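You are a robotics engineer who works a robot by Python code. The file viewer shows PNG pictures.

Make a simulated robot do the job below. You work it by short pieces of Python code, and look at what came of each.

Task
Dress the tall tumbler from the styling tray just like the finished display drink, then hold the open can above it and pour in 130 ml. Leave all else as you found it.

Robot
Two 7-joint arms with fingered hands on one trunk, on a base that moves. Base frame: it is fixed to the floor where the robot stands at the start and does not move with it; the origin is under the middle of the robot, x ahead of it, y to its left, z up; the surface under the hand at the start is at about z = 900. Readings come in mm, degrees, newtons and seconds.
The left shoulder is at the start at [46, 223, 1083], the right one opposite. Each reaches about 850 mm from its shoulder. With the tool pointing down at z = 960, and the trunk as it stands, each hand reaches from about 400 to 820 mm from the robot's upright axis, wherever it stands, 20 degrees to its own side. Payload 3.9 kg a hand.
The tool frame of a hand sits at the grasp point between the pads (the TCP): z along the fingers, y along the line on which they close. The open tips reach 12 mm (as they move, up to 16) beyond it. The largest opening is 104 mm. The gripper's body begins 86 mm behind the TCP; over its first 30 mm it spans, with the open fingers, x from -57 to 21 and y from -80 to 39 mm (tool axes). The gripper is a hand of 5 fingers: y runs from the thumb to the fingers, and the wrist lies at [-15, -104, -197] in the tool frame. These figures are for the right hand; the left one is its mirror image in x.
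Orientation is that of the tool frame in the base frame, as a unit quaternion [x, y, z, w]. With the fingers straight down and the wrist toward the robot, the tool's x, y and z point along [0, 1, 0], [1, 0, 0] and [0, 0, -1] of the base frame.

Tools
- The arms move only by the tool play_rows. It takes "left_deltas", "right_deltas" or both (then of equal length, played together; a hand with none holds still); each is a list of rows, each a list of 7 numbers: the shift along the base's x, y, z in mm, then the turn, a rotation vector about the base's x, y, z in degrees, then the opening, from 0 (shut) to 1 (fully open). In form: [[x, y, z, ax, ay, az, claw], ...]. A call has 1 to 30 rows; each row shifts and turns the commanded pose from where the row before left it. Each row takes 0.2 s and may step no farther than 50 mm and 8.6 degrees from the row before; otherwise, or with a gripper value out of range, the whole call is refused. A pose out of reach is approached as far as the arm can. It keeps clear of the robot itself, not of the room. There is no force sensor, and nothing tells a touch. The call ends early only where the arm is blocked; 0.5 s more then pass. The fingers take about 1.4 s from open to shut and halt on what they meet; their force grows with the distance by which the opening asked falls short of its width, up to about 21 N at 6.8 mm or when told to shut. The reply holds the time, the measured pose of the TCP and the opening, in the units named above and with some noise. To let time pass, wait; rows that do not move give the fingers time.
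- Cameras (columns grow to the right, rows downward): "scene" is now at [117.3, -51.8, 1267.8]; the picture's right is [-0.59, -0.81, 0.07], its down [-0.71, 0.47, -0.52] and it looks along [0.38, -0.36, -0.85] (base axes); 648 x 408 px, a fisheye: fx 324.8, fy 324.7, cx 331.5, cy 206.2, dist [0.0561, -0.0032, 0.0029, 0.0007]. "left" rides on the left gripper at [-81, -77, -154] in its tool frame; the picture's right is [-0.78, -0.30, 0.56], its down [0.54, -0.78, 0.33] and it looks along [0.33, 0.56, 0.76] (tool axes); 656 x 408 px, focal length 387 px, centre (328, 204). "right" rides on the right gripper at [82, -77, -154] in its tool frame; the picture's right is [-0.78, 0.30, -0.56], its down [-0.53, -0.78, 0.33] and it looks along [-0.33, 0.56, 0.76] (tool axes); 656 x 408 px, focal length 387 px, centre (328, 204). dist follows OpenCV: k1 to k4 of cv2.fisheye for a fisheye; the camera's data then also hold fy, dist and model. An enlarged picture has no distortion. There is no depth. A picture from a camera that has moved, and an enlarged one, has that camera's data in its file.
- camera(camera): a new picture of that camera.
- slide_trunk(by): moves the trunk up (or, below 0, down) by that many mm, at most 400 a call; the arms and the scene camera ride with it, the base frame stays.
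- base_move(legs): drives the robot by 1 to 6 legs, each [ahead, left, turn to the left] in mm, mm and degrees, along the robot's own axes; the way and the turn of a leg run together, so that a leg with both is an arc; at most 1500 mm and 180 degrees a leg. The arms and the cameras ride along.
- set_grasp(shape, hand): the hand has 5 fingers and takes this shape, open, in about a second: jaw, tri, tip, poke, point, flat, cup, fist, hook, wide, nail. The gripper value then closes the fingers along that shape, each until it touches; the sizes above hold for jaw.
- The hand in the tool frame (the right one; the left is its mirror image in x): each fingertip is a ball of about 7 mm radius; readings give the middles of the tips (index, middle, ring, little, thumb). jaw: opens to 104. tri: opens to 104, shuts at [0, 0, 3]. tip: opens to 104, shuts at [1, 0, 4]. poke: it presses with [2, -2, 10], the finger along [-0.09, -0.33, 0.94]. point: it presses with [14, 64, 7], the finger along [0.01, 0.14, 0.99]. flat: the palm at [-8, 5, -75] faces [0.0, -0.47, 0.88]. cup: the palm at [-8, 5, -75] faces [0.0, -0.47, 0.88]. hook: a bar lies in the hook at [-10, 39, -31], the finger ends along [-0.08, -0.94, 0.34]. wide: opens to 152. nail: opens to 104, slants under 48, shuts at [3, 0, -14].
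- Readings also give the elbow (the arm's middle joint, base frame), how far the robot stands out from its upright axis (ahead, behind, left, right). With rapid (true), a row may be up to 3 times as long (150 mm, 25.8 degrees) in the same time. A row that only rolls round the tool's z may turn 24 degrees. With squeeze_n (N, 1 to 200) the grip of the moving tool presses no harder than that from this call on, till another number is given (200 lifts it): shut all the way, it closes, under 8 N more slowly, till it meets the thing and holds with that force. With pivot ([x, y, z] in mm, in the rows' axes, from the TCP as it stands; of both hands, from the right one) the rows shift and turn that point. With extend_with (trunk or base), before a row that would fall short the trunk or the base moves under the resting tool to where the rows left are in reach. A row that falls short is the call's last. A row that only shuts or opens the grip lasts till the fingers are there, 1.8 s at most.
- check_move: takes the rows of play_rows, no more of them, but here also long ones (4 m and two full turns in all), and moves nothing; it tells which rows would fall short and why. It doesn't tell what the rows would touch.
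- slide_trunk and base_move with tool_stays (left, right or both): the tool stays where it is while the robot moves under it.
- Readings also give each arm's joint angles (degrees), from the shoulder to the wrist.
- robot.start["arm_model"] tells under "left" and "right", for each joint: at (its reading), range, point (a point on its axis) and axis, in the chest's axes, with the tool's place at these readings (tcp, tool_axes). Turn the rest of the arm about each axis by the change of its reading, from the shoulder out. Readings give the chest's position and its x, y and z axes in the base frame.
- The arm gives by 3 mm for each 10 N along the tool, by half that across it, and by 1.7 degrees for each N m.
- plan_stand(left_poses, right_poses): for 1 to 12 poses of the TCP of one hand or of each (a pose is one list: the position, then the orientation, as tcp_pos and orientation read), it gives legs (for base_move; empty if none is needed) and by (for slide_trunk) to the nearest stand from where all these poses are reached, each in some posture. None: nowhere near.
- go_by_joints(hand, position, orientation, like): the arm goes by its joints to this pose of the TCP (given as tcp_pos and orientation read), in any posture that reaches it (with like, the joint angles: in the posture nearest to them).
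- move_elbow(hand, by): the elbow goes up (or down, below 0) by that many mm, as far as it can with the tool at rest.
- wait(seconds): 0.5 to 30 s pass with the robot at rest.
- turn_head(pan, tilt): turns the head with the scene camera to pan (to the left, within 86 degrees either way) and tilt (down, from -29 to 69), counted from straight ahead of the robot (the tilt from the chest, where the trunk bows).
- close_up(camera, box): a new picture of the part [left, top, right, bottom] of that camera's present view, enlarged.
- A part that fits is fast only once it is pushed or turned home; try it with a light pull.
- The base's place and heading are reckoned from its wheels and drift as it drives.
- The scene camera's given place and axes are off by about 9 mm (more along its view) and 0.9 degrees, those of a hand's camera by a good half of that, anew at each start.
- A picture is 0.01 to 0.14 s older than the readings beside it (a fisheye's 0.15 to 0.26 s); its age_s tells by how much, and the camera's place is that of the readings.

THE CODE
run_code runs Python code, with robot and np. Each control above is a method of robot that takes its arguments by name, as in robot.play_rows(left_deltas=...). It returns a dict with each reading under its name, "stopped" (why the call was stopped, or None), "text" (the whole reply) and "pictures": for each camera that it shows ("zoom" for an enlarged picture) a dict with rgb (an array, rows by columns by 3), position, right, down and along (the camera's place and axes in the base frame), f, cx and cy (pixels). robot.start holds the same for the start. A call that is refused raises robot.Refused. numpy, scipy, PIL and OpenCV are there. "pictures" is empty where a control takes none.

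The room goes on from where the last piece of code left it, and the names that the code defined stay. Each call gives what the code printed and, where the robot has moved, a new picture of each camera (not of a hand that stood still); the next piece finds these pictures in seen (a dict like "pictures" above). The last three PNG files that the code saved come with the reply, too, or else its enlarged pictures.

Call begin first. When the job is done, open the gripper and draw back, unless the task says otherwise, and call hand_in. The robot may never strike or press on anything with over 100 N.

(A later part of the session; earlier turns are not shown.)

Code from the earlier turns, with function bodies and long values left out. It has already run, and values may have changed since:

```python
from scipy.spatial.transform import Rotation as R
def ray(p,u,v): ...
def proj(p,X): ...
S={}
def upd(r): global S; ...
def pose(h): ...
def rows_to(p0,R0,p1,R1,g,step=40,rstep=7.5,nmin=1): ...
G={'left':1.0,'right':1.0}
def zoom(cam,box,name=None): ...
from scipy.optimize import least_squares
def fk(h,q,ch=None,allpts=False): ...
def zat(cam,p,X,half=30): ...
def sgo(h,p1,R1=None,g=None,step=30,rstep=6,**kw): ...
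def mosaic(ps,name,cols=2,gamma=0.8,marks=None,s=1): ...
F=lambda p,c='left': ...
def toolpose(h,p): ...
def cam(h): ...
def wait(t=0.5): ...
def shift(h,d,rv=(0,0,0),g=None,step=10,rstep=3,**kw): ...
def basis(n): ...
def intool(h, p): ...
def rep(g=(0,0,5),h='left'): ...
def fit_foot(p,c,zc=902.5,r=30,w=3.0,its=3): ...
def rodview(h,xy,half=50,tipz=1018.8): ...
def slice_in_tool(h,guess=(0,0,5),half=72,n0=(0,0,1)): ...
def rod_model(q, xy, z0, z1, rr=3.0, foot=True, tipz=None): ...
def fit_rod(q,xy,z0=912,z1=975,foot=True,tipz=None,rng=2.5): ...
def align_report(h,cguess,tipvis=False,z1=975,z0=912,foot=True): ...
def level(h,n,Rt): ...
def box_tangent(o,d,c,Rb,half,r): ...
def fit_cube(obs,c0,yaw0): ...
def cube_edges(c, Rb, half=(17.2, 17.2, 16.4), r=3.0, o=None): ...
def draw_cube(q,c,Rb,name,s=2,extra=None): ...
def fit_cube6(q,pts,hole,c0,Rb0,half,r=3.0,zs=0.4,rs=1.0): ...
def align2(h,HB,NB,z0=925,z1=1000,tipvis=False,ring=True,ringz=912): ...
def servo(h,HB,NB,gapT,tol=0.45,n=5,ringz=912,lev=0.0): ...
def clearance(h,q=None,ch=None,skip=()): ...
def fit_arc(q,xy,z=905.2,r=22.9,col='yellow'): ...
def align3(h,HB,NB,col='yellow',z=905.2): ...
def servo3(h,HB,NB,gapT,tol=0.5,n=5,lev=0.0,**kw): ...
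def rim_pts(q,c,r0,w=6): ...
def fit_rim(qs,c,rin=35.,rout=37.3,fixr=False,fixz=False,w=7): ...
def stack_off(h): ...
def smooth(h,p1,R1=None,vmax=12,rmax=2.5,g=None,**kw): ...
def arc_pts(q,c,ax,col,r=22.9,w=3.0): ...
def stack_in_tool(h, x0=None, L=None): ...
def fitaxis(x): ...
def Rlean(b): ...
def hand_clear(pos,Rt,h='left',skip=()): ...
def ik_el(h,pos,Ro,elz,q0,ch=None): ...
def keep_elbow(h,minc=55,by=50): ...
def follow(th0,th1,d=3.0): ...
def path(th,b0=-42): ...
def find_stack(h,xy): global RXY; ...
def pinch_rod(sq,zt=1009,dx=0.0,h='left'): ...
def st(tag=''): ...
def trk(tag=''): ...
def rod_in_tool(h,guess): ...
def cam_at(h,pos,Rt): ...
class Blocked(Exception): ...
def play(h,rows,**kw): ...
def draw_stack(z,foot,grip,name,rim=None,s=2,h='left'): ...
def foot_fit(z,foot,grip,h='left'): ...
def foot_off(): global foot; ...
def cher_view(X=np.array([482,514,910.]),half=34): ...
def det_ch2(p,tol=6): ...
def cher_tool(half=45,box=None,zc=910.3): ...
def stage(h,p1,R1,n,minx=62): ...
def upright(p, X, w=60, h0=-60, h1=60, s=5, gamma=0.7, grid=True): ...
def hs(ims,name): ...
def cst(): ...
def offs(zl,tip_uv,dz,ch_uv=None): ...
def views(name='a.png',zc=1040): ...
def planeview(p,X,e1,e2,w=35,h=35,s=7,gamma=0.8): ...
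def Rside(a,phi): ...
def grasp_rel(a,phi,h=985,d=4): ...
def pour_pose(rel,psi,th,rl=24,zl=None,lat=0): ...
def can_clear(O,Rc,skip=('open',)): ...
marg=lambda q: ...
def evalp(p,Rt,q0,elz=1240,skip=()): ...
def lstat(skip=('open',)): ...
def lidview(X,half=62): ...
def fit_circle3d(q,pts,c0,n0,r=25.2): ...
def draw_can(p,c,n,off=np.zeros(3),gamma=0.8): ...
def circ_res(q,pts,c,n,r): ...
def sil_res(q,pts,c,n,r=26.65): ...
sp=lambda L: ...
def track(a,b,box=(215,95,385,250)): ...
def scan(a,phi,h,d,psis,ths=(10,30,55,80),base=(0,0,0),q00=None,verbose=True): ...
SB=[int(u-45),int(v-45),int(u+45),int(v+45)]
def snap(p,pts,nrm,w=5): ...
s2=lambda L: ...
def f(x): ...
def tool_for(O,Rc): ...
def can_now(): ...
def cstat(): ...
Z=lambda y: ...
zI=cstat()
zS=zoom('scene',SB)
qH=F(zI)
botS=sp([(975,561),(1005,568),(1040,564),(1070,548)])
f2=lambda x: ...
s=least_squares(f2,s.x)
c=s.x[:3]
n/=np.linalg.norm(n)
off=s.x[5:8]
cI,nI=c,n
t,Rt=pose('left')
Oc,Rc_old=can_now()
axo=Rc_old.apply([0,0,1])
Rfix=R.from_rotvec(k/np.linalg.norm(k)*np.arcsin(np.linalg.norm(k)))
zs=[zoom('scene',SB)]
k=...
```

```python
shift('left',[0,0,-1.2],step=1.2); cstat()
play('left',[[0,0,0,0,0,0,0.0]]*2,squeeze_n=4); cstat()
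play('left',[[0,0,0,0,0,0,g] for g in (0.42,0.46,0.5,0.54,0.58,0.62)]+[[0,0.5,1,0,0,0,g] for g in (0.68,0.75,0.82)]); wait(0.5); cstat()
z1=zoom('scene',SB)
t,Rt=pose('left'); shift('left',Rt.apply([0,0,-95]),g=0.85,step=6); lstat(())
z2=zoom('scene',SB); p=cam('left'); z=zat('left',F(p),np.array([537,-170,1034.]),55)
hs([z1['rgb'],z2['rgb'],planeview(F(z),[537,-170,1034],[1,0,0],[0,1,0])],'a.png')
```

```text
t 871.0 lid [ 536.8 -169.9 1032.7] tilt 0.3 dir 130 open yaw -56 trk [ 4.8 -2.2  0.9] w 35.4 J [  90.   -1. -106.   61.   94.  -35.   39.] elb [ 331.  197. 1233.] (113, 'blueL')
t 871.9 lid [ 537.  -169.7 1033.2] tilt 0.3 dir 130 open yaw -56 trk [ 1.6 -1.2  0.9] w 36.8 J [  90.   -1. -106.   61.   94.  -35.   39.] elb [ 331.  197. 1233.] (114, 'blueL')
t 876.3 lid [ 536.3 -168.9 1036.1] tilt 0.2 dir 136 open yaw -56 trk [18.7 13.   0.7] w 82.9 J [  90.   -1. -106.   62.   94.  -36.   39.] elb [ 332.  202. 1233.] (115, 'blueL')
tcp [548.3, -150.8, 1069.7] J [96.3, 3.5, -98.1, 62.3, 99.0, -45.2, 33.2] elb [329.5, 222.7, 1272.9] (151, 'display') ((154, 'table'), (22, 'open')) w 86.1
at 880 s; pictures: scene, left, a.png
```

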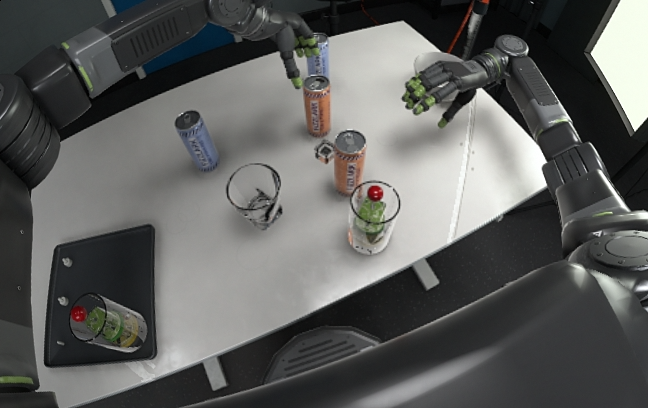

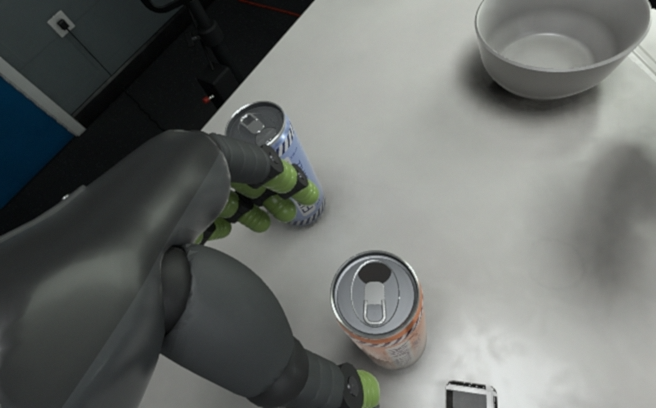

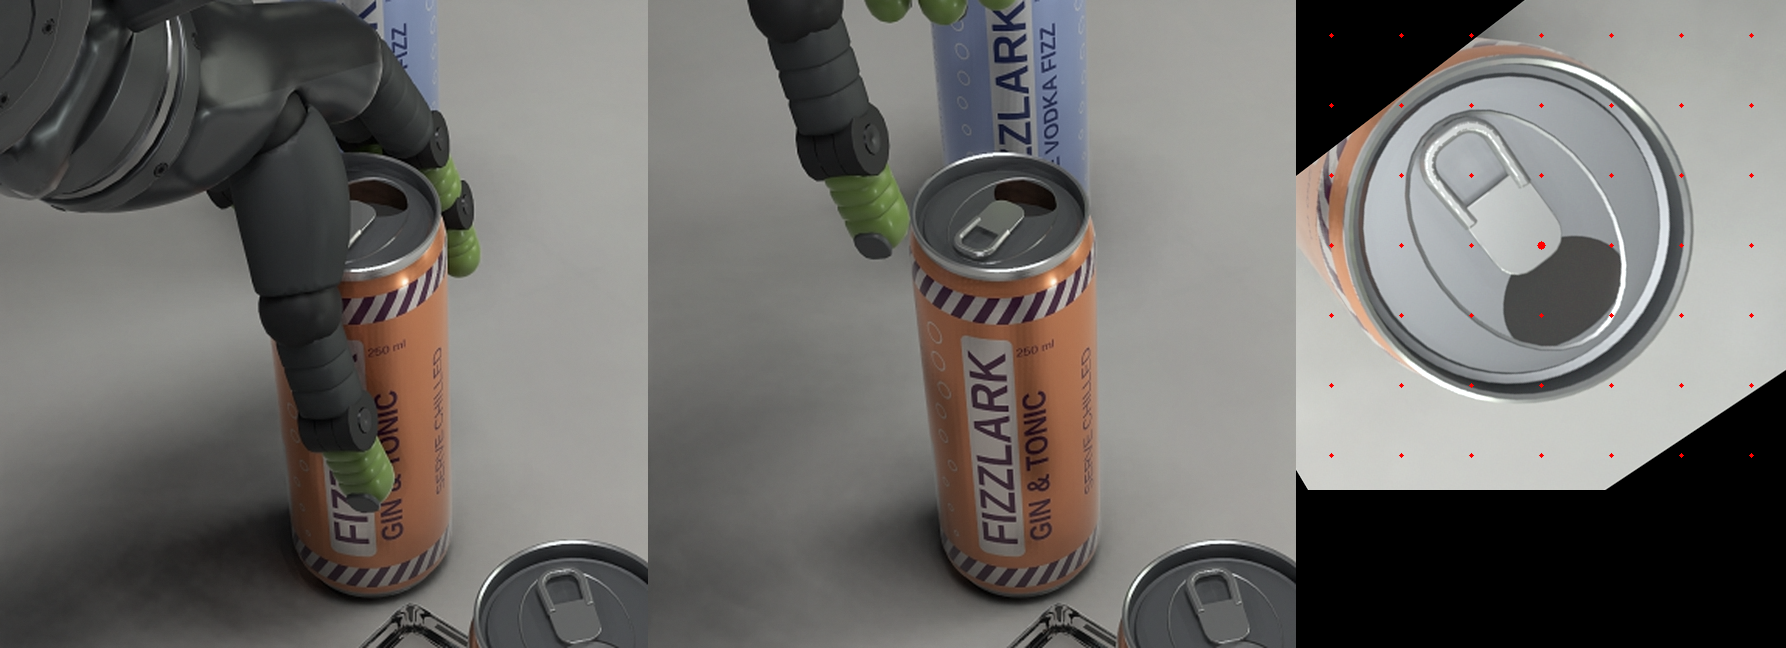

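```python
CAN=np.array([533.7,-167.6,1034.]); OM=-54
shift('left',[0,0,35],step=12)
upd(robot.set_grasp(shape='tri',hand='left')); G['left']=1.0; print(S['left_fingertips'])
A_,PHI=-98,30
pg,Rg,_,_=grasp_rel(A_,PHI,970,-3); print(pg)
p0,R0=pose('left'); rv=(Rg*R0.inv()).as_rotvec(); p1=np.array([pg[0],pg[1]+3,1100])
for k in (0.5,1):
    sgo('left',p0+(p1-p0)*k,R.from_rotvec(rv*k)*R0,step=15,rstep=4); lstat(())
for zz in (1060,1025):
    if S['left_elbow'][2]<1170: upd(robot.move_elbow(hand='left',by=1185-S['left_elbow'][2]))
    sgo('left',(pg[0],pg[1]+2,zz),Rg,step=8); lstat()
z,i1=lidview(CAN); z2=zoom('scene',SB); hs([i1,z2['rgb']],'a.png')
```

```text
[[-9.3, 58.0, 2.7], [8.6, 59.4, 3.7], [25.1, -6.7, -52.0], [36.7, -9.4, -57.2], [0.5, -59.0, 2.3]]
[ 534.12 -164.63  970.  ]
tcp [543.5, -155.0, 1102.5] J [96.8, 11.6, -99.7, 74.3, 96.1, -30.0, 56.4] elb [327.1, 268.9, 1273.3] (150, 'display') ((187, 'table'), (53, 'open')) w 96.4
tcp [532.2, -164.4, 1099.7] J [88.8, 17.1, -97.1, 85.1, 56.2, -19.2, 106.8] elb [321.2, 298.4, 1227.6] (117, 'blueL') ((178, 'table'), (48, 'open')) w 96.4
tcp [533.7, -160.4, 1059.9] J [82.9, 16.9, -95.9, 83.3, 51.3, -17.7, 106.1] elb [320.3, 298.2, 1196.0] (81, 'blueL') ((138, 'table'), (79, 'blueL')) w 96.4
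tcp [536.6, -162.6, 1025.0] J [78.0, 15.8, -95.0, 80.5, 47.9, -16.1, 105.1] elb [317.0, 291.1, 1167.4] (52, 'blueL') ((103, 'table'), (50, 'blueL')) w 96.4
at 889 s; pictures: scene, left, a.png
```

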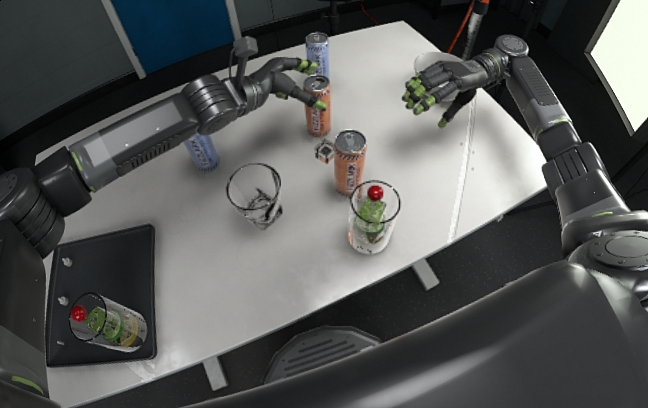

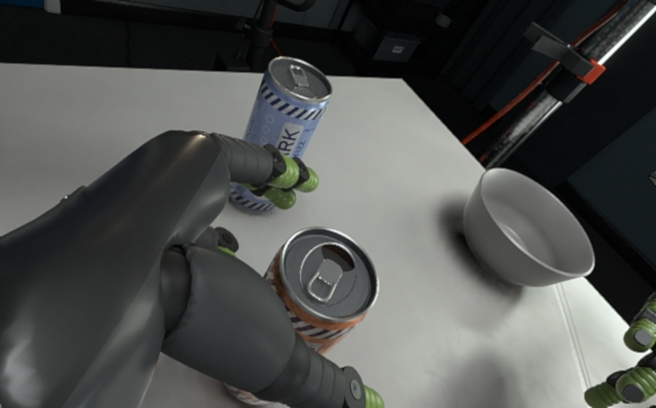

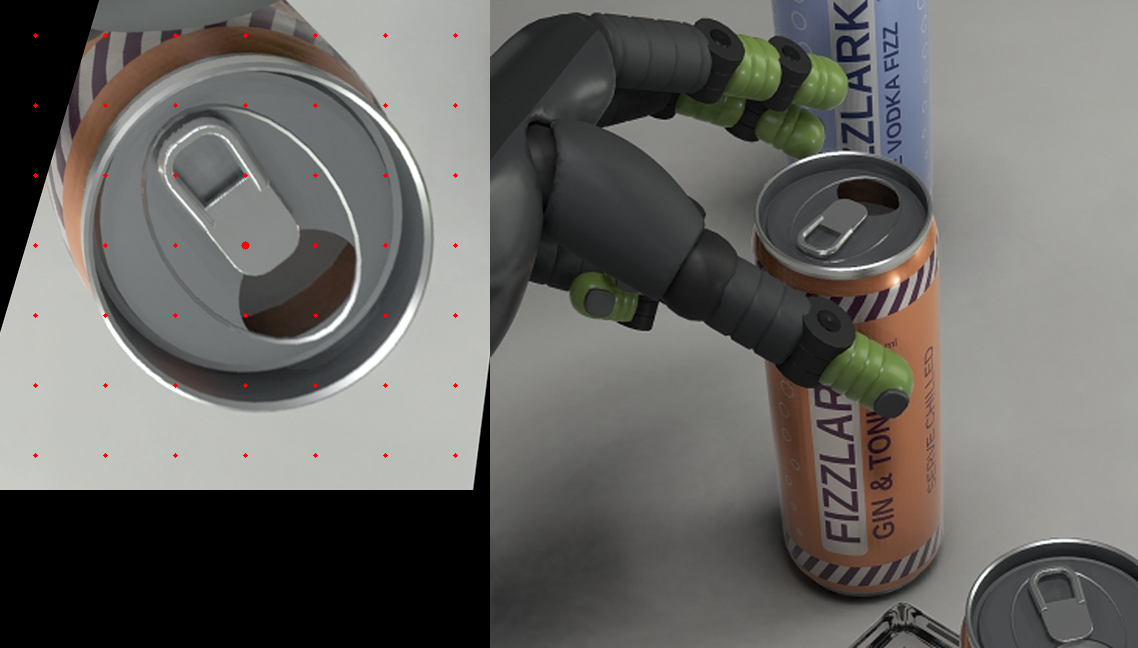

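```python
CAN=np.array([535.0,-166.3,1034.]); pg,Rg,_,_=grasp_rel(A_,PHI,970,-2)
upd(robot.move_elbow(hand='left',by=15))
sgo('left',(pg[0],pg[1],992),Rg,step=6); lstat()
upd(robot.move_elbow(hand='left',by=1168-S['left_elbow'][2])) if S['left_elbow'][2]<1160 else None
sgo('left',pg,Rg,step=4); lstat()
z,i1=lidview(CAN,85); ps=cam('scene'); z2=zat('scene',ps,np.array([430,30,1010.]),75); hs([i1,z2['rgb']],'a.png')
```

```text
tcp [533.9, -164.9, 993.4] J [75.7, 14.8, -97.2, 78.2, 39.1, -13.0, 112.3] elb [316.8, 287.9, 1151.8] (31, 'blueL') ((72, 'table'), (31, 'blueL')) w 96.4
tcp [535.9, -164.2, 969.3] J [74.6, 13.6, -100.3, 75.0, 30.2, -9.1, 121.6] elb [314.4, 282.7, 1147.6] (19, 'blueL') ((47, 'table'), (18, 'blueL')) w 96.4
at 897 s; pictures: scene, left, a.png
```

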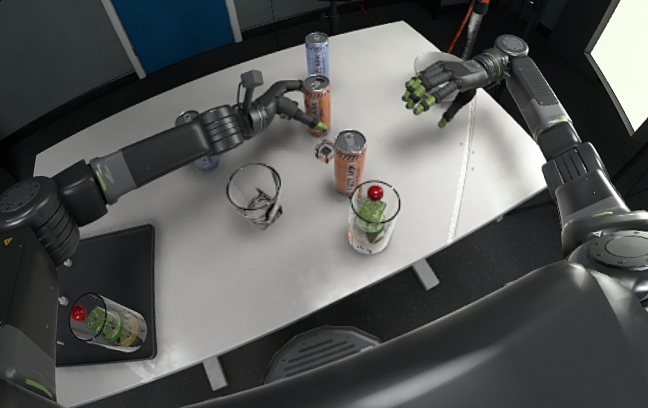

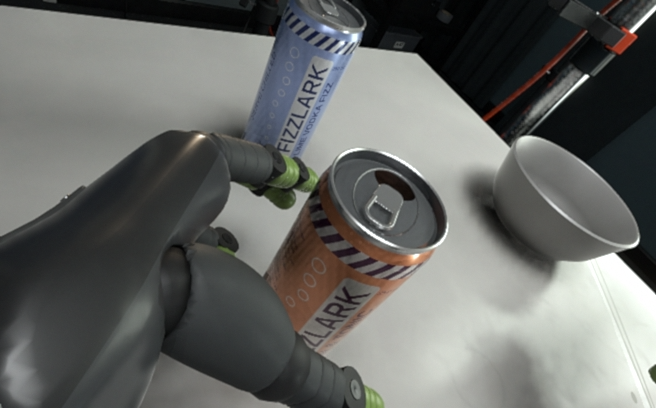

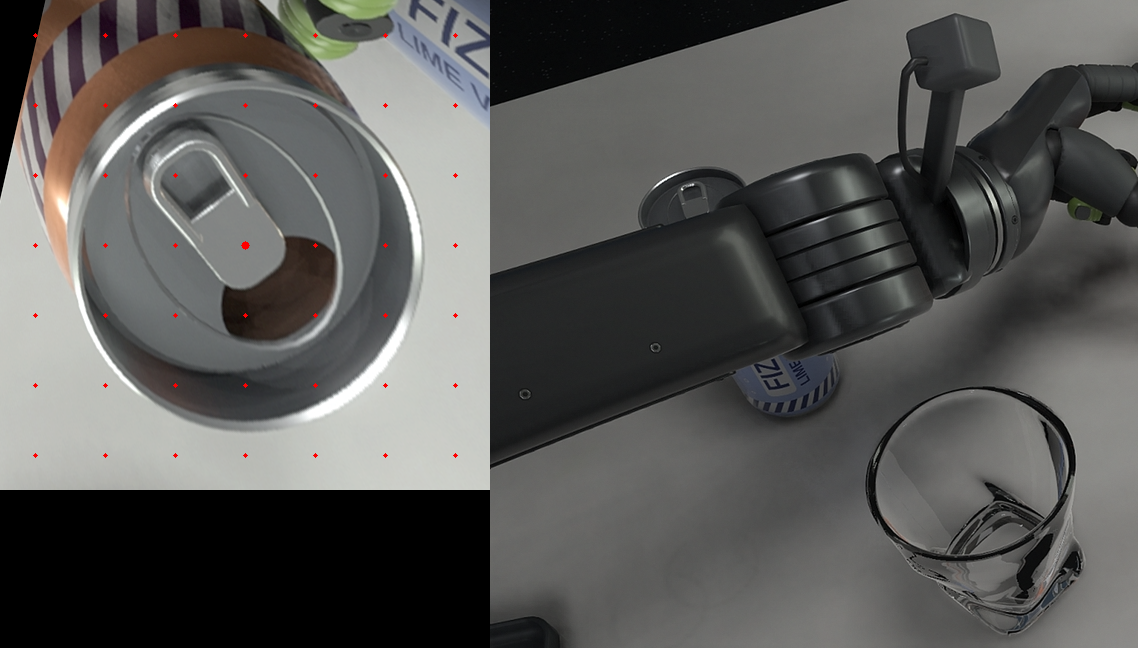

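```python
LB3=[290,130,490,285]; TB3=(235,85,400,250)
zO=zoom('left',LB3); t0,R0=toolpose('left',zO); CAN=np.array([535.4,-166.6,1034.]); OM=-54
LID_T=R0.inv().apply(CAN-t0); RC_T=R0.inv()*Z(OM); print(LID_T); PG3=(t0,R0)
play('left',[[0,0,0,0,0,0,0.8],[0,0,0,0,0,0,0.65]],squeeze_n=4)
play('left',[[0,0,0,0,0,0,0.0]],squeeze_n=4); wait(0.5); z1=zoom('left',LB3); print(S['left_grip_width'],S['left_fingertips'],track(zO,z1,TB3))
play('left',[[0,0,0,0,0,0,0.0]]*3,squeeze_n=17); wait(1); z2=zoom('left',LB3); print(S['left_grip_width'],S['left_fingertips'],track(zO,z2,TB3))
shift('left',[0,0,10],step=2.5); z=zoom('left',LB3); print(S['t'],track(zO,z,TB3),S['left_grip_width'])
for k in range(6):
    wait(1.0 if k<2 else 3); z=zoom('left',LB3); tr=track(zO,z,TB3); print(S['t'],tr,S['left_grip_width'])
    if np.hypot(tr[0],tr[1])>40 or tr[2]<0.55: break
print(S['left_fingertips']); z1=zoom('scene',SB)
mosaic([zO,z,z1],'a.png',2)
```

```text
[-57.    -0.22 -30.55]
44.5 [[-8.2, 28.5, 3.5], [8.5, 27.4, 3.8], [24.5, -6.7, -63.1], [35.4, -7.1, -66.7], [0.3, -31.9, 3.2]] (np.float32(2.3), np.float32(4.9), 0.98)
40.8 [[-9.6, 26.5, 4.4], [9.1, 27.4, 3.7], [26.3, -3.9, -65.3], [37.2, -4.8, -69.5], [-0.2, -30.3, 3.9]] (np.float32(2.3), np.float32(5.3), 0.95)
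906.3 (np.float32(-4.1), np.float32(5.5), 0.84) 40.7
907.3 (np.float32(-4.0), np.float32(5.6), 0.85) 40.7
908.3 (np.float32(-4.0), np.float32(5.6), 0.85) 40.7
911.3 (np.float32(-4.0), np.float32(5.6), 0.85) 40.7
914.3 (np.float32(-1.2), np.float32(8.6), 0.79) 39.7
917.3 (np.float32(-0.7), np.float32(3.2), 0.94) 39.9
920.3 (np.float32(-0.7), np.float32(6.0), 0.89) 39.9
[[-9.6, 26.5, 4.4], [9.2, 27.7, 4.1], [26.3, -3.9, -65.3], [37.2, -4.8, -69.5], [-1.1, -30.7, 2.5]]
at 920 s; pictures: scene, left, a.png
```

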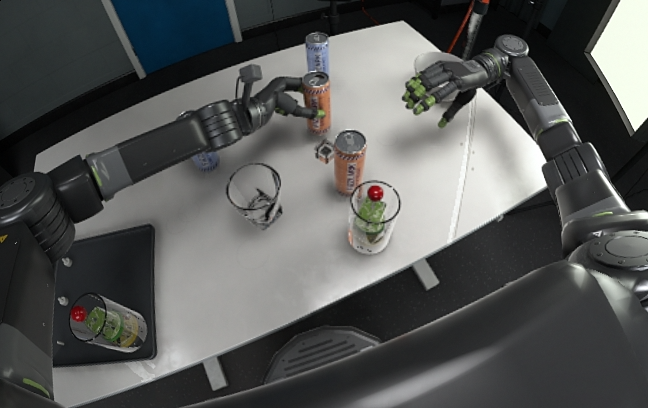

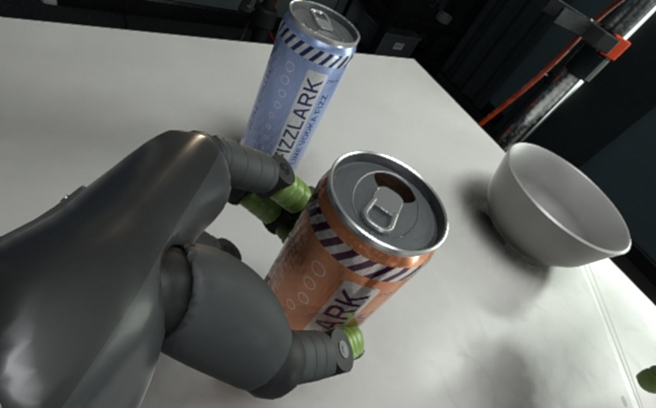

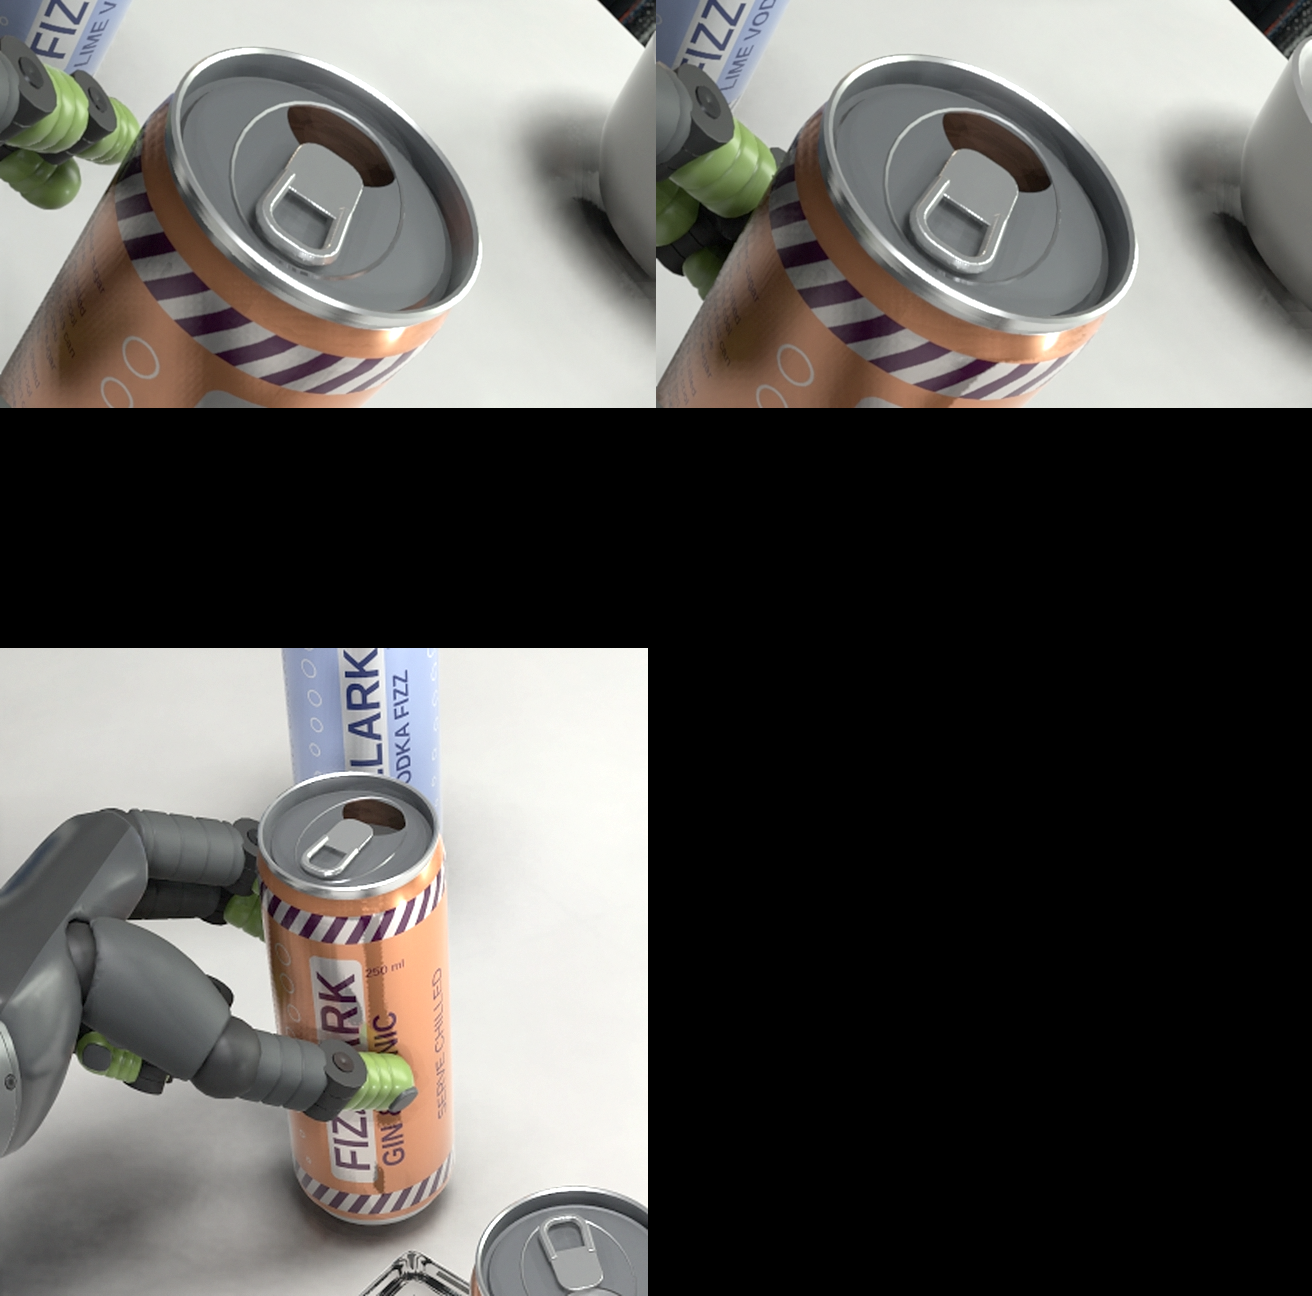

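```python
zH=z
def cstat():
    O,Rc=can_now(); z=zoom('left',LB3); ax=Rc.apply([0,0,1]); ex=Rc.apply([1,0,0]); tr=track(zO,z,TB3)
    print('t',S['t'],'lid',np.round(O,1),'tilt %.1f dir %.0f'%(np.degrees(np.arccos(ax[2])),np.degrees(np.arctan2(ax[1],ax[0]))),'oyaw %.0f'%np.degrees(np.arctan2(ex[1],ex[0])),'trk',np.round(tr,1),'w',S['left_grip_width'],'J',np.round(S['left_joint angles']),'elb',np.round(S['left_elbow']),clearance('left',skip=('open',)))
    return z
ZY=lambda psi,th:R.from_euler('ZY',[psi,th],degrees=True)
smooth('left',*tool_for((535.4,-166.6,1080),Z(-54)),vmax=6); cstat()
smooth('left',*tool_for((552,-187,1085),ZY(-54,22)),vmax=5,rmax=2); cstat()
for k in range(4): wait(3); z=cstat()
z1=zoom('scene',SB); mosaic([zO,z,z1],'a.png',2)
```

```text
t 922.2 lid [ 535.2 -166.4 1078.9] tilt 0.1 dir -13 oyaw -54 trk [-0.6  6.2  0.9] w 39.9 J [  82.   15. -103.   79.   32.  -11.  126.] elb [ 320.  287. 1190.] (43, 'blueL')
t 926.7 lid [ 550.7 -187.3 1086.1] tilt 22.1 dir -55 oyaw -54 trk [-7.   2.8  0.8] w 39.6 J [ 82.   8. -88.  70.  77. -43.  79.] elb [ 328.  246. 1195.] (96, 'display')
t 929.7 lid [ 550.7 -187.5 1086. ] tilt 22.1 dir -55 oyaw -54 trk [-7.7  5.   0.7] w 39.6 J [ 82.   8. -88.  70.  77. -43.  79.] elb [ 328.  246. 1195.] (96, 'display')
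t 932.7 lid [ 550.7 -187.5 1086. ] tilt 22.1 dir -55 oyaw -54 trk [-6.9  9.9  0.7] w 39.4 J [ 82.   8. -88.  70.  77. -43.  79.] elb [ 328.  246. 1195.] (96, 'display')
t 935.7 lid [ 550.7 -187.5 1086. ] tilt 22.1 dir -55 oyaw -54 trk [-10.5   2.2   0.7] w 39.5 J [ 82.   8. -88.  70.  77. -43.  79.] elb [ 328.  246. 1195.] (96, 'display')
t 938.7 lid [ 550.7 -187.5 1086. ] tilt 22.1 dir -55 oyaw -54 trk [-8.9 10.9  0.7] w 39.5 J [ 82.   8. -88.  70.  77. -43.  79.] elb [ 328.  246. 1195.] (96, 'display')
at 939 s; pictures: scene, left, a.png
```

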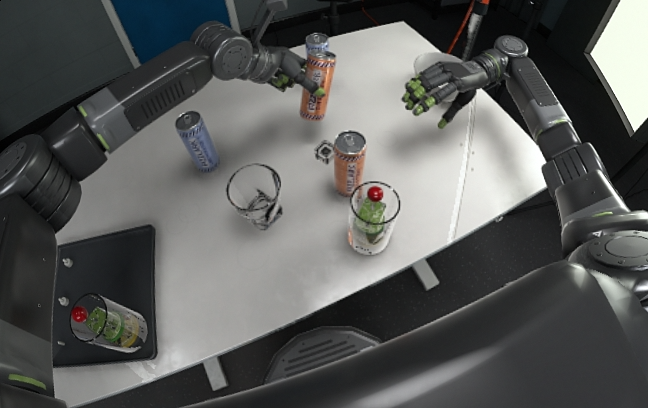

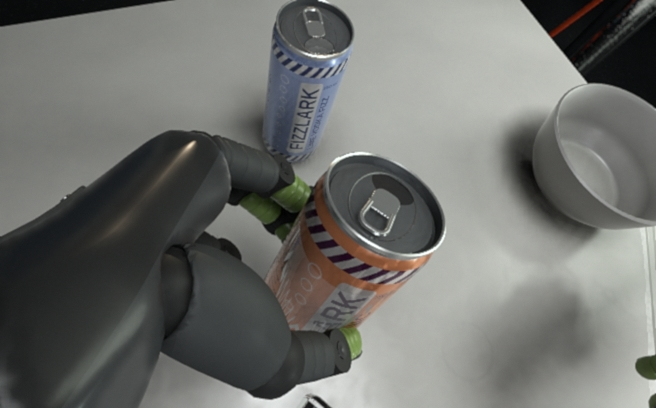

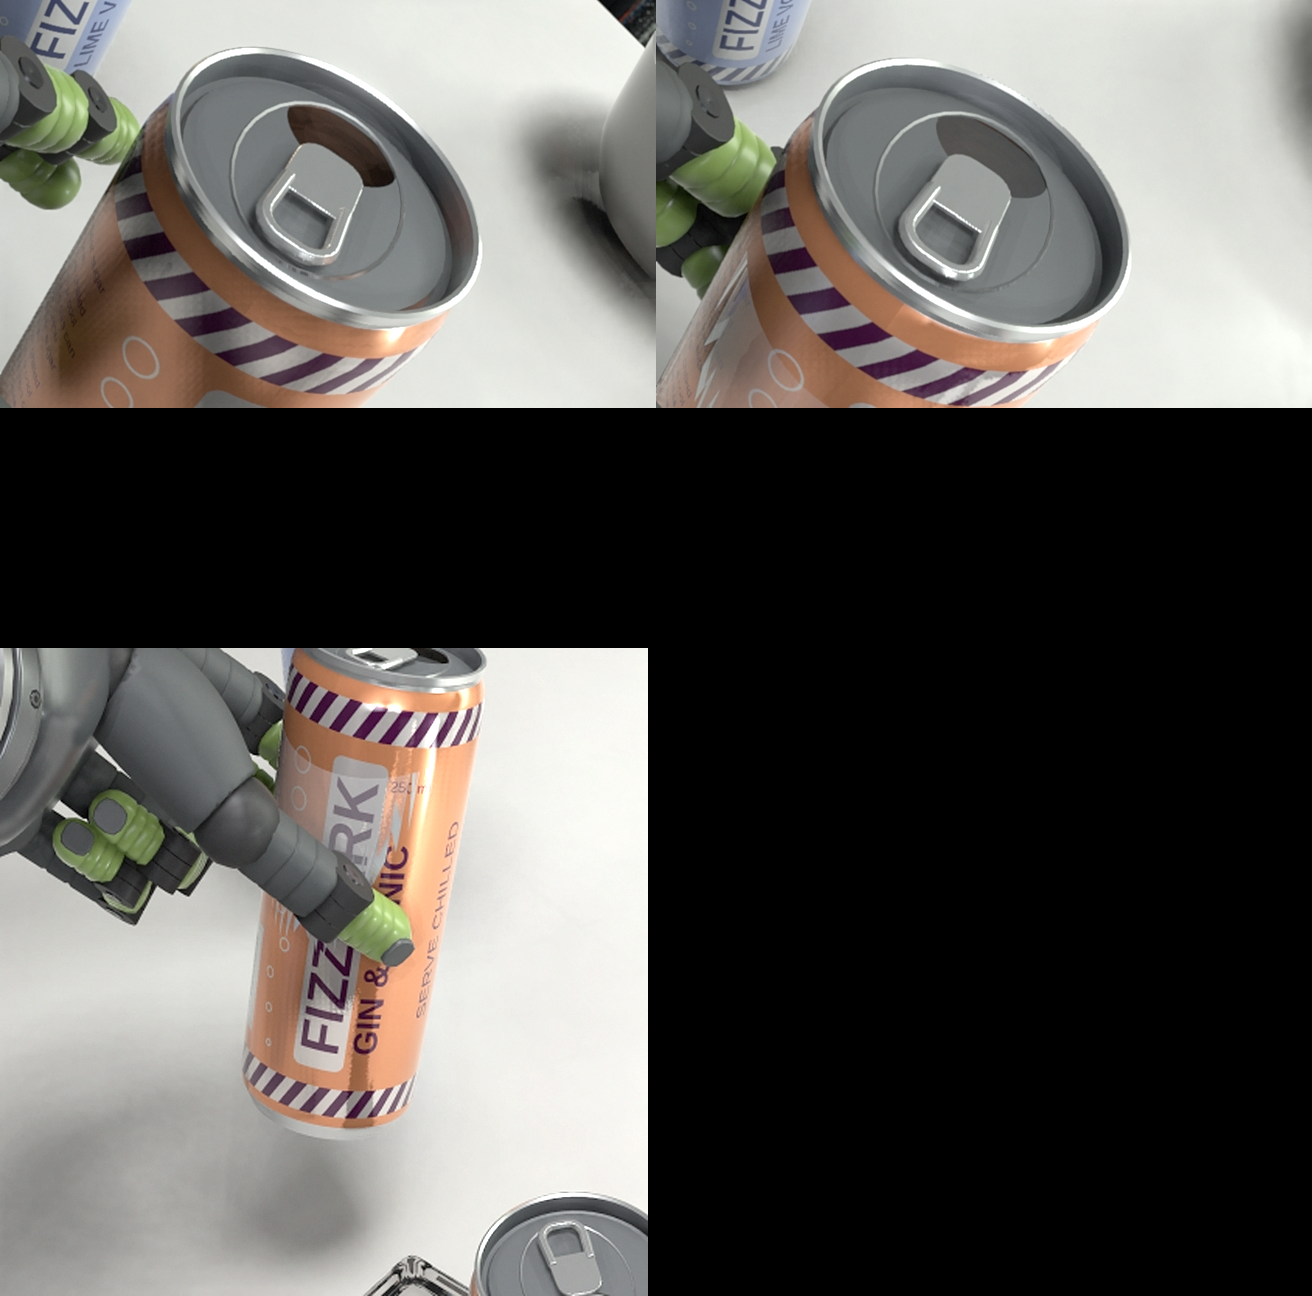

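```python
TC2=np.array([266.0,-166.7])
def lipz(th): return max(1043,1018+8+21/np.tan(np.radians(max(th,20))))
def lip_pose(psi,th,u=-15,lat=-15,zl=None):
    U=np.array([np.cos(np.radians(psi)),np.sin(np.radians(psi)),0]); V=np.array([-U[1],U[0],0]); Rc=ZY(psi,th)
    L=np.r_[TC2,lipz(th) if zl is None else zl]+u*U+lat*V
    return L-Rc.apply([25.2,0,0]),Rc
PSI=-76
way=[((530,-150,1215),ZY(-60,15)),((420,-110,1215),ZY(-70,18)),((310,-110,1200),ZY(-76,20)),lip_pose(PSI,20,-45,-15,1150),lip_pose(PSI,22,-35,-15,1085),lip_pose(PSI,27,-15,-15)]+[lip_pose(PSI,th) for th in (33,40,50,60,70,76,82,90)]
q=np.array(S['left_joint angles'],float)
for O,Rc in way:
    p_,R_=tool_for(O,Rc); q,e=ik_el('left',p_,R_,1260,q); _,_,pts=fk('left',q,None,allpts=True); cc=can_clear(np.array(O,float),Rc)
    print(np.round(O),'e',round(e),np.round(q),'m',round(marg(q)),'wr',np.round(pts[5]),'elb',np.round(pts[3]),clearance('left',q,skip=('open',)),hand_clear(p_,R_,skip=('open',))[1],{k:v for k,v in cc[0].items() if v<60},cc[1])
rows=[]; pa,Ra=pose('left')
for O,Rc in way:
    p_,R_=tool_for(O,Rc); rows+=rows_to(pa,Ra,p_,R_,0.0,70,20); pa,Ra=p_,R_
print(len(rows),robot.check_move(left_deltas=rows[:30])['text'][:600])
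```

```text
[ 530 -150 1215] e 0 [ 93.  17. -86.  80.  93. -43.  71.] m 40 wr [ 478.   40. 1286.] elb [ 323.  299. 1260.] (143, 'display') (148, 'orange1') {} 179
[ 420 -110 1215] e 0 [ 94.  29. -84. 102.  94. -48.  72.] m 42 wr [ 404.   82. 1296.] elb [ 300.  365. 1260.] (143, 'display') (120, 'orange1') {} 179
[ 310 -110 1200] e 0 [ 94.  32. -84. 121.  87. -49.  85.] m 23 wr [ 315.   80. 1288.] elb [ 292.  381. 1260.] (144, 'display') (88, 'tumbler') {} 165
[ 235. -104. 1159.] e 0 [ 94.  33. -93. 137.  68. -45. 106.] m 7 wr [ 239.   86. 1246.] elb [ 289.  385. 1260.] (144, 'display') (44, 'tumbler') {'tumbler': 53} 124
[ 237. -114. 1094.] e 0 [  95.   28. -107.  134.   54.  -39.  115.] m 10 wr [ 243.   73. 1189.] elb [ 301.  362. 1260.] (125, 'display') (13, 'tumbler') {'tumbler': 24} 60
[ 242. -134. 1079.] e 0 [  95.   23. -106.  129.   60.  -42.  112.] m 15 wr [ 250.   44. 1188.] elb [ 314.  332. 1260.] (135, 'display') (-3, 'tumbler') {'tumbler': 4} 47
[ 243. -135. 1072.] e 0 [  95.   21. -103.  127.   68.  -49.  108.] m 17 wr [ 253.   31. 1199.] elb [ 317.  321. 1260.] (143, 'display') (3, 'tumbler') {'tumbler': 4} 45
[ 243. -137. 1067.] e 0 [  94.   18. -100.  124.   76.  -57.  104.] m 20 wr [ 258.   13. 1212.] elb [ 322.  306. 1260.] (143, 'display') (8, 'tumbler') {'tumbler': 5} 47
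[ 244. -140. 1063.] e 0 [ 94.  13. -95. 119.  85. -68. 101.] m 25 wr [ 265.  -16. 1231.] elb [ 327.  279. 1260.] (143, 'display') (14, 'tumbler') {'tumbler': 6} 56
[ 245. -144. 1065.] e 0 [ 94.   8. -91. 113.  92. -81.  99.] m 31 wr [ 273.  -50. 1250.] elb [ 331.  247. 1260.] (144, 'display') (19, 'tumbler') {'tumbler': 11} 75
[ 246. -147. 1067.] e 0 [ 94.   2. -89. 105.  97. -92.  97.] m 23 wr [ 282.  -86. 1263.] elb [ 332.  213. 1260.] (147, 'display') (23, 'tumbler') {'tumbler': 16} 96
[ 246. -150. 1067.] e 0 [ 93.  -2. -88. 100. 100. -98.  96.] m 17 wr [ 288. -109. 1268.] elb [ 331.  191. 1260.] (150, 'display') (23, 'tumbler') {'tumbler': 18} 109
[ 247. -152. 1068.] e 0 [  93.   -6.  -88.   94.  102. -104.   96.] m 11 wr [ 294. -132. 1271.] elb [ 328.  169. 1260.] (154, 'display') (22, 'tumbler') {'tumbler': 21} 123
[ 248. -156. 1068.] e 0 [  94.  -11.  -88.   86.  105. -112.   94.] m 3 wr [ 301. -163. 1270.] elb [ 322.  139. 1260.] (160, 'display') (22, 'tumbler') {'tumbler': 24} 142
18 every row is in reach
left fingertips at the last pose, as now bent (base frame): [[248.0, -95.0, 1045.0], [251.0, -78.0, 1050.0], [280.0, -91.0, 1121.0], [284.0, -82.0, 1129.0], [210.0, -97.0, 1088.0]]
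at 939 s; pictures: scene
```

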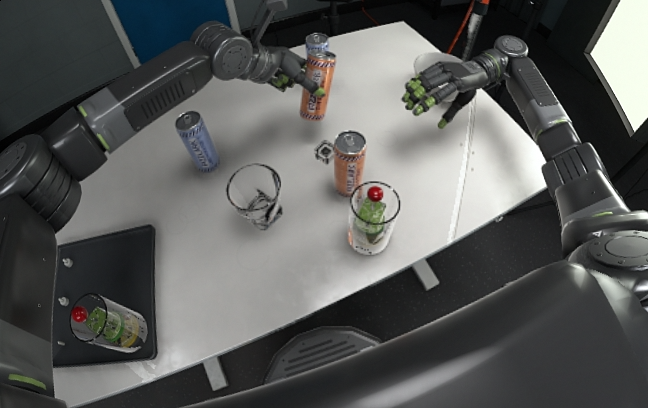

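```python
def lipz(th):
    t=np.radians(max(th,20)); return max(1044,1018+11/np.sin(t)+21/np.tan(t))
GB=None
def glass(name=None):
    global GB
    if GB is None:
        pr=cam('right'); u,v=proj(pr,np.array([257,-168,948.])); GB=[int(u-88),int(v-66),int(u+88),int(v+66)]
    z=zoom('right',GB); return z
G0=glass(); 
smooth('left',*tool_for((530,-150,1215),ZY(-60,12)),vmax=12,rmax=2); cstat()
smooth('left',*tool_for((400,-105,1215),ZY(-70,12)),vmax=12,rmax=2); cstat()
smooth('left',*tool_for((290,-95,1205),ZY(-76,16)),vmax=10,rmax=2); cstat()
smooth('left',*tool_for(*lip_pose(PSI,20,-50,-15,1135)),vmax=8,rmax=2); z=cstat()
pr=cam('right'); zr=zoom('right',[60,0,380,230])
hs([upright(zr,[257,-168,1040],70,-150,110,3),upright(G0,[257,-168,950],50,-65,55,6)],'a.png')
```

```text
t 942.6 lid [ 532.2 -150.8 1213.7] tilt 12.2 dir -59 oyaw -60 trk [-8.6  8.3  0.7] w 39.9 J [ 88.  17. -78.  81.  86. -45.  71.] elb [ 322.  300. 1226.] (117, 'display')
t 946.4 lid [ 398.9 -105.5 1216.1] tilt 12.0 dir -69 oyaw -70 trk [-11.5   8.2   0.6] w 39.9 J [ 86.  32. -78. 109.  87. -46.  76.] elb [ 291.  383. 1222.] (116, 'display')
t 950.1 lid [ 290.2  -93.  1204.4] tilt 16.0 dir -76 oyaw -76 trk [-13.7   8.9   0.6] w 40.0 J [ 88.  37. -79. 127.  84. -49.  86.] elb [ 279.  403. 1233.] (129, 'display')
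t 953.6 lid [ 233.3 -100.5 1143.1] tilt 20.1 dir -77 oyaw -76 trk [-15.    8.8   0.6] w 40.0 J [ 82.  34. -84. 137.  65. -53. 102.] elb [ 284.  389. 1203.] (104, 'display')
at 954 s; pictures: scene, left, a.png
```

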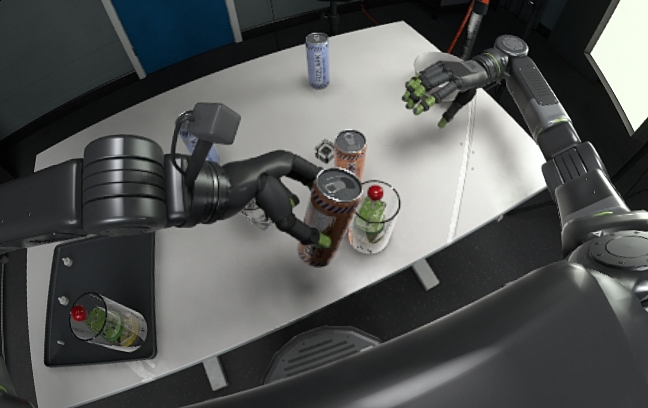

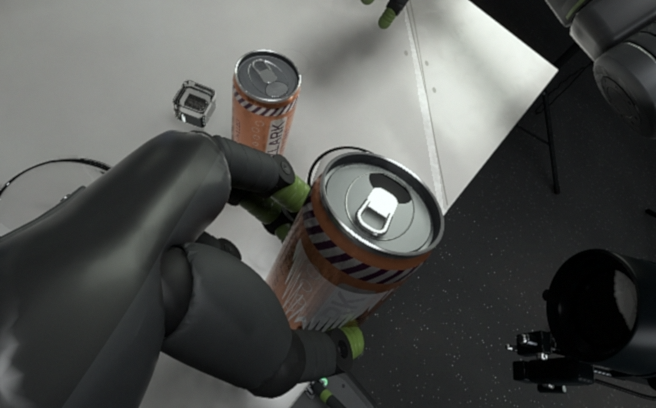

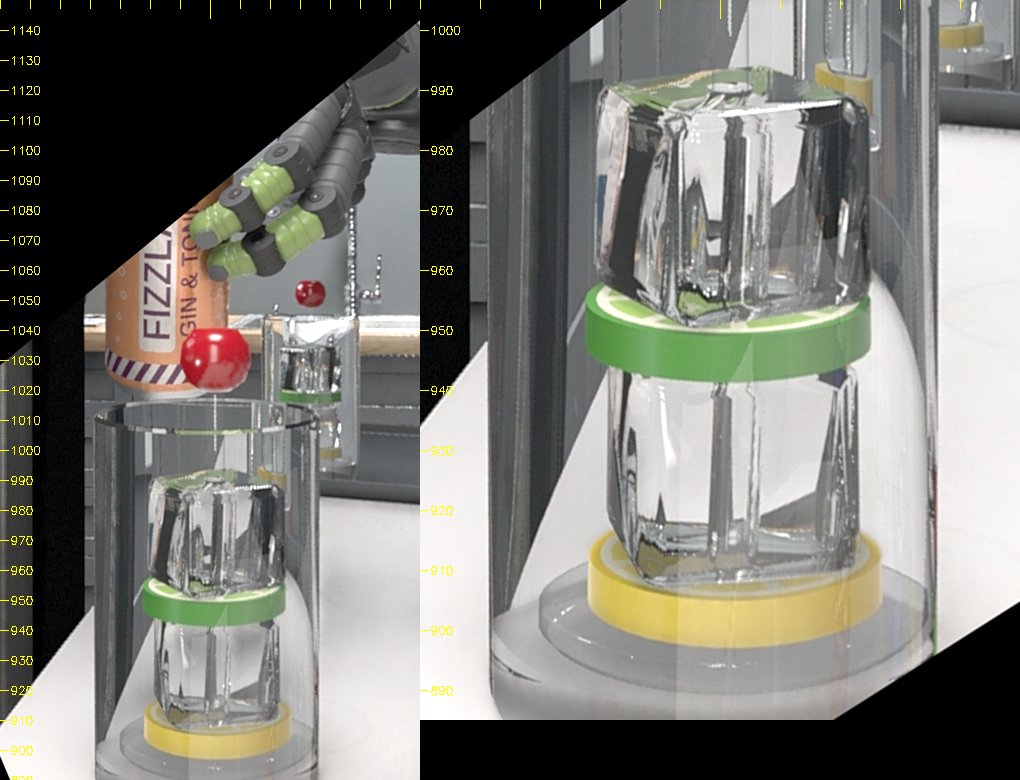

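```python
LID0,RC0=LID_T.copy(),RC_T
def reest(z):
    global LID_T,RC_T
    du,dv,sc=track(zO,z,TB3); q=intool('left',zO); n0=RC0.apply([0,0,1]); P0=LID0-4*n0; u,v=proj(q,P0)
    o,d=ray(q,u+du,v+dv); X=o+d*((P0-o)@n0)/(d@n0); piv=np.array([0,0,3.5]); a,b=P0-piv,X-piv
    k=np.cross(a,b); Rf=R.from_rotvec(k/(np.linalg.norm(a)*np.linalg.norm(b)))
    LID_T=piv+Rf.apply(LID0-piv); RC_T=Rf*RC0; return np.round(LID_T-LID0,1),round(np.degrees(Rf.magnitude()),1),sc
print(reest(z))
upd(robot.move_elbow(hand='left',by=40))
smooth('left',*tool_for(*lip_pose(PSI,24,-30,-15,1105)),vmax=5,rmax=1.5); cstat()
smooth('left',*tool_for(*lip_pose(PSI,27)),vmax=4,rmax=1.2); z=cstat()
def lipnow():
    O,Rc=can_now(); L=O+Rc.apply([25.2,0,0]); U=np.array([np.cos(np.radians(PSI)),np.sin(np.radians(PSI))]); V=np.array([-U[1],U[0]]); return np.round([(L[:2]-TC2)@U,(L[:2]-TC2)@V,L[2]],1)
print('lip u,lat,z',lipnow())
zr=zoom('right',[100,0,320,140]); SG=[315,150,415,250]; zs=zoom('scene',SG)
hs([upright(zr,[257,-168,1040],55,-45,60,6),zs['rgb']],'a.png')
```

```text
(array([ 2. , -1.8, -3.1]), np.float64(3.6), 0.58)
t 956.8 lid [ 238.2 -118.4 1115.9] tilt 23.7 dir -75 oyaw -76 trk [-15.9   8.3   0.5] w 40.0 J [ 94.  27. -95. 132.  68. -50. 106.] elb [ 305.  355. 1251.] (134, 'display')
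t 958.8 lid [ 240.6 -131.9 1094.3] tilt 26.9 dir -77 oyaw -76 trk [-16.9   8.3   0.6] w 40.0 J [ 93.  23. -97. 129.  68. -52. 106.] elb [ 314.  333. 1246.] (131, 'display')
lip u,lat,z [ -17.5  -16.2 1082.9]
at 959 s; pictures: scene, left, a.png
```

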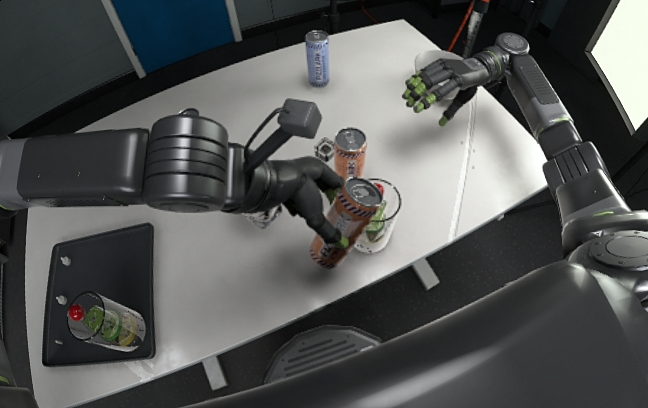

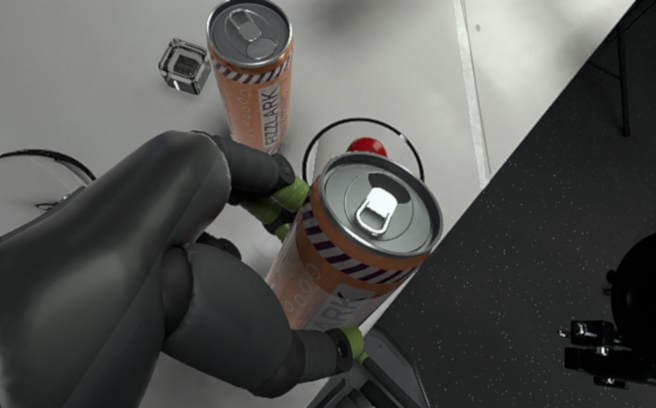

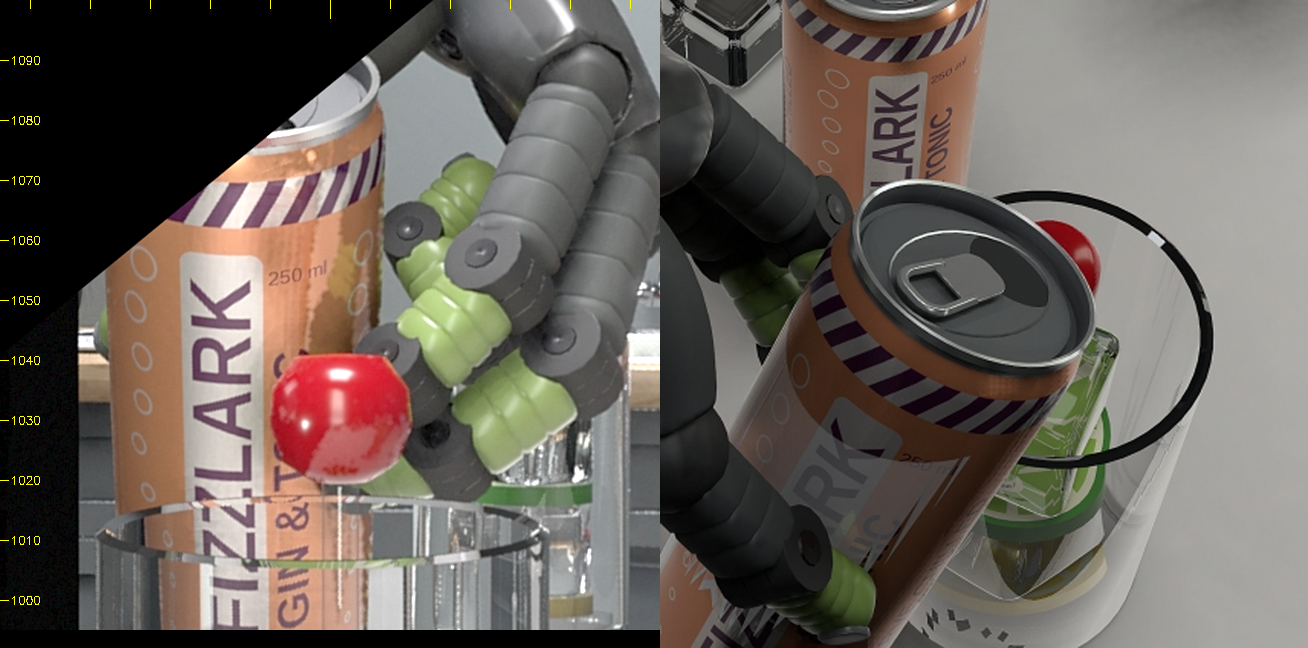

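```python
U3=np.array([np.cos(np.radians(PSI)),np.sin(np.radians(PSI)),0]); V3=np.array([-U3[1],U3[0],0])
s3=lambda L:[(u-660,v) for u,v in L]
rimS=s3([(1000,196),(1045,194),(1100,206),(1157,240),(1193,285),(1207,340),(1196,395),(1165,435),(1120,457),(1070,464),(1035,461)])
sR=least_squares(lambda x:circ_res(zs,rimS,np.r_[x,1018],np.array([0,0,1.]),35.3),[256,-167]); print('rim',sR.x,np.round(sR.fun,1))
lidS=s3([(850,228),(862,196),(900,179),(950,184),(1010,209),(1060,249),(1090,295),(1095,330),(1080,358),(1035,369),(980,362),(920,335),(870,285)])
O,Rc=can_now(); n=Rc.apply([0,0,1])
sL=least_squares(lambda x:circ_res(zs,lidS,np.r_[x,1081+25.2*np.sin(np.radians(27))],n,25.0),[230,-130]); print('lid',sL.x,np.round(sL.fun,1))
L=np.r_[sL.x-sR.x,0]+Rc.apply([25.2,0,0]); print('lip u,lat',L@U3,L@V3)
# volume left in the can against tilt
xs=np.linspace(-26.4,26.4,529); ch_=2*np.sqrt(np.maximum(26.4**2-xs**2,0))
def vleft(th,xo=18.5,zo=-4.5,zb=-132):
    h=np.clip(zo-(xo-xs)*np.tan(np.radians(th)),zb,-4.5)-zb; return (ch_*h).sum()*0.1/1000
for xo,zo in ((18.5,-4.5),(25,0),(12,-4.5)): print(xo,[(th,round(250-vleft(th,xo,zo))) for th in (30,35,40,50,60,65,70,72,74,76,78,80,82)])
```

```text
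rim [ 255.07 -169.06] [ 1.1  0.4 -0.2 -0.5 -0.4 -0.2  0.5  1.   0.5 -0.1 -0.4]
lid [ 233.39 -133.8 ] [ 0.3  0.4 -0.1 -0.8 -0.7 -0.2  0.4  0.6  0.5 -1.  -0.9 -0.   0.1]
lip u,lat -16.983133452846847 -12.445911597542858
18.5 [(30, -5), (35, 0), (40, 5), (50, 20), (60, 42), (65, 59), (70, 84), (72, 97), (74, 112), (76, 127), (78, 142), (80, 157), (82, 172)]
25 [(30, -7), (35, 0), (40, 7), (50, 27), (60, 56), (65, 79), (70, 111), (72, 127), (74, 143), (76, 160), (78, 176), (80, 191), (82, 205)]
12 [(30, -12), (35, -9), (40, -5), (50, 6), (60, 21), (65, 33), (70, 51), (72, 61), (74, 72), (76, 86), (78, 100), (80, 115), (82, 130)]
at 959 s; pictures: none, as the robot has not moved
```

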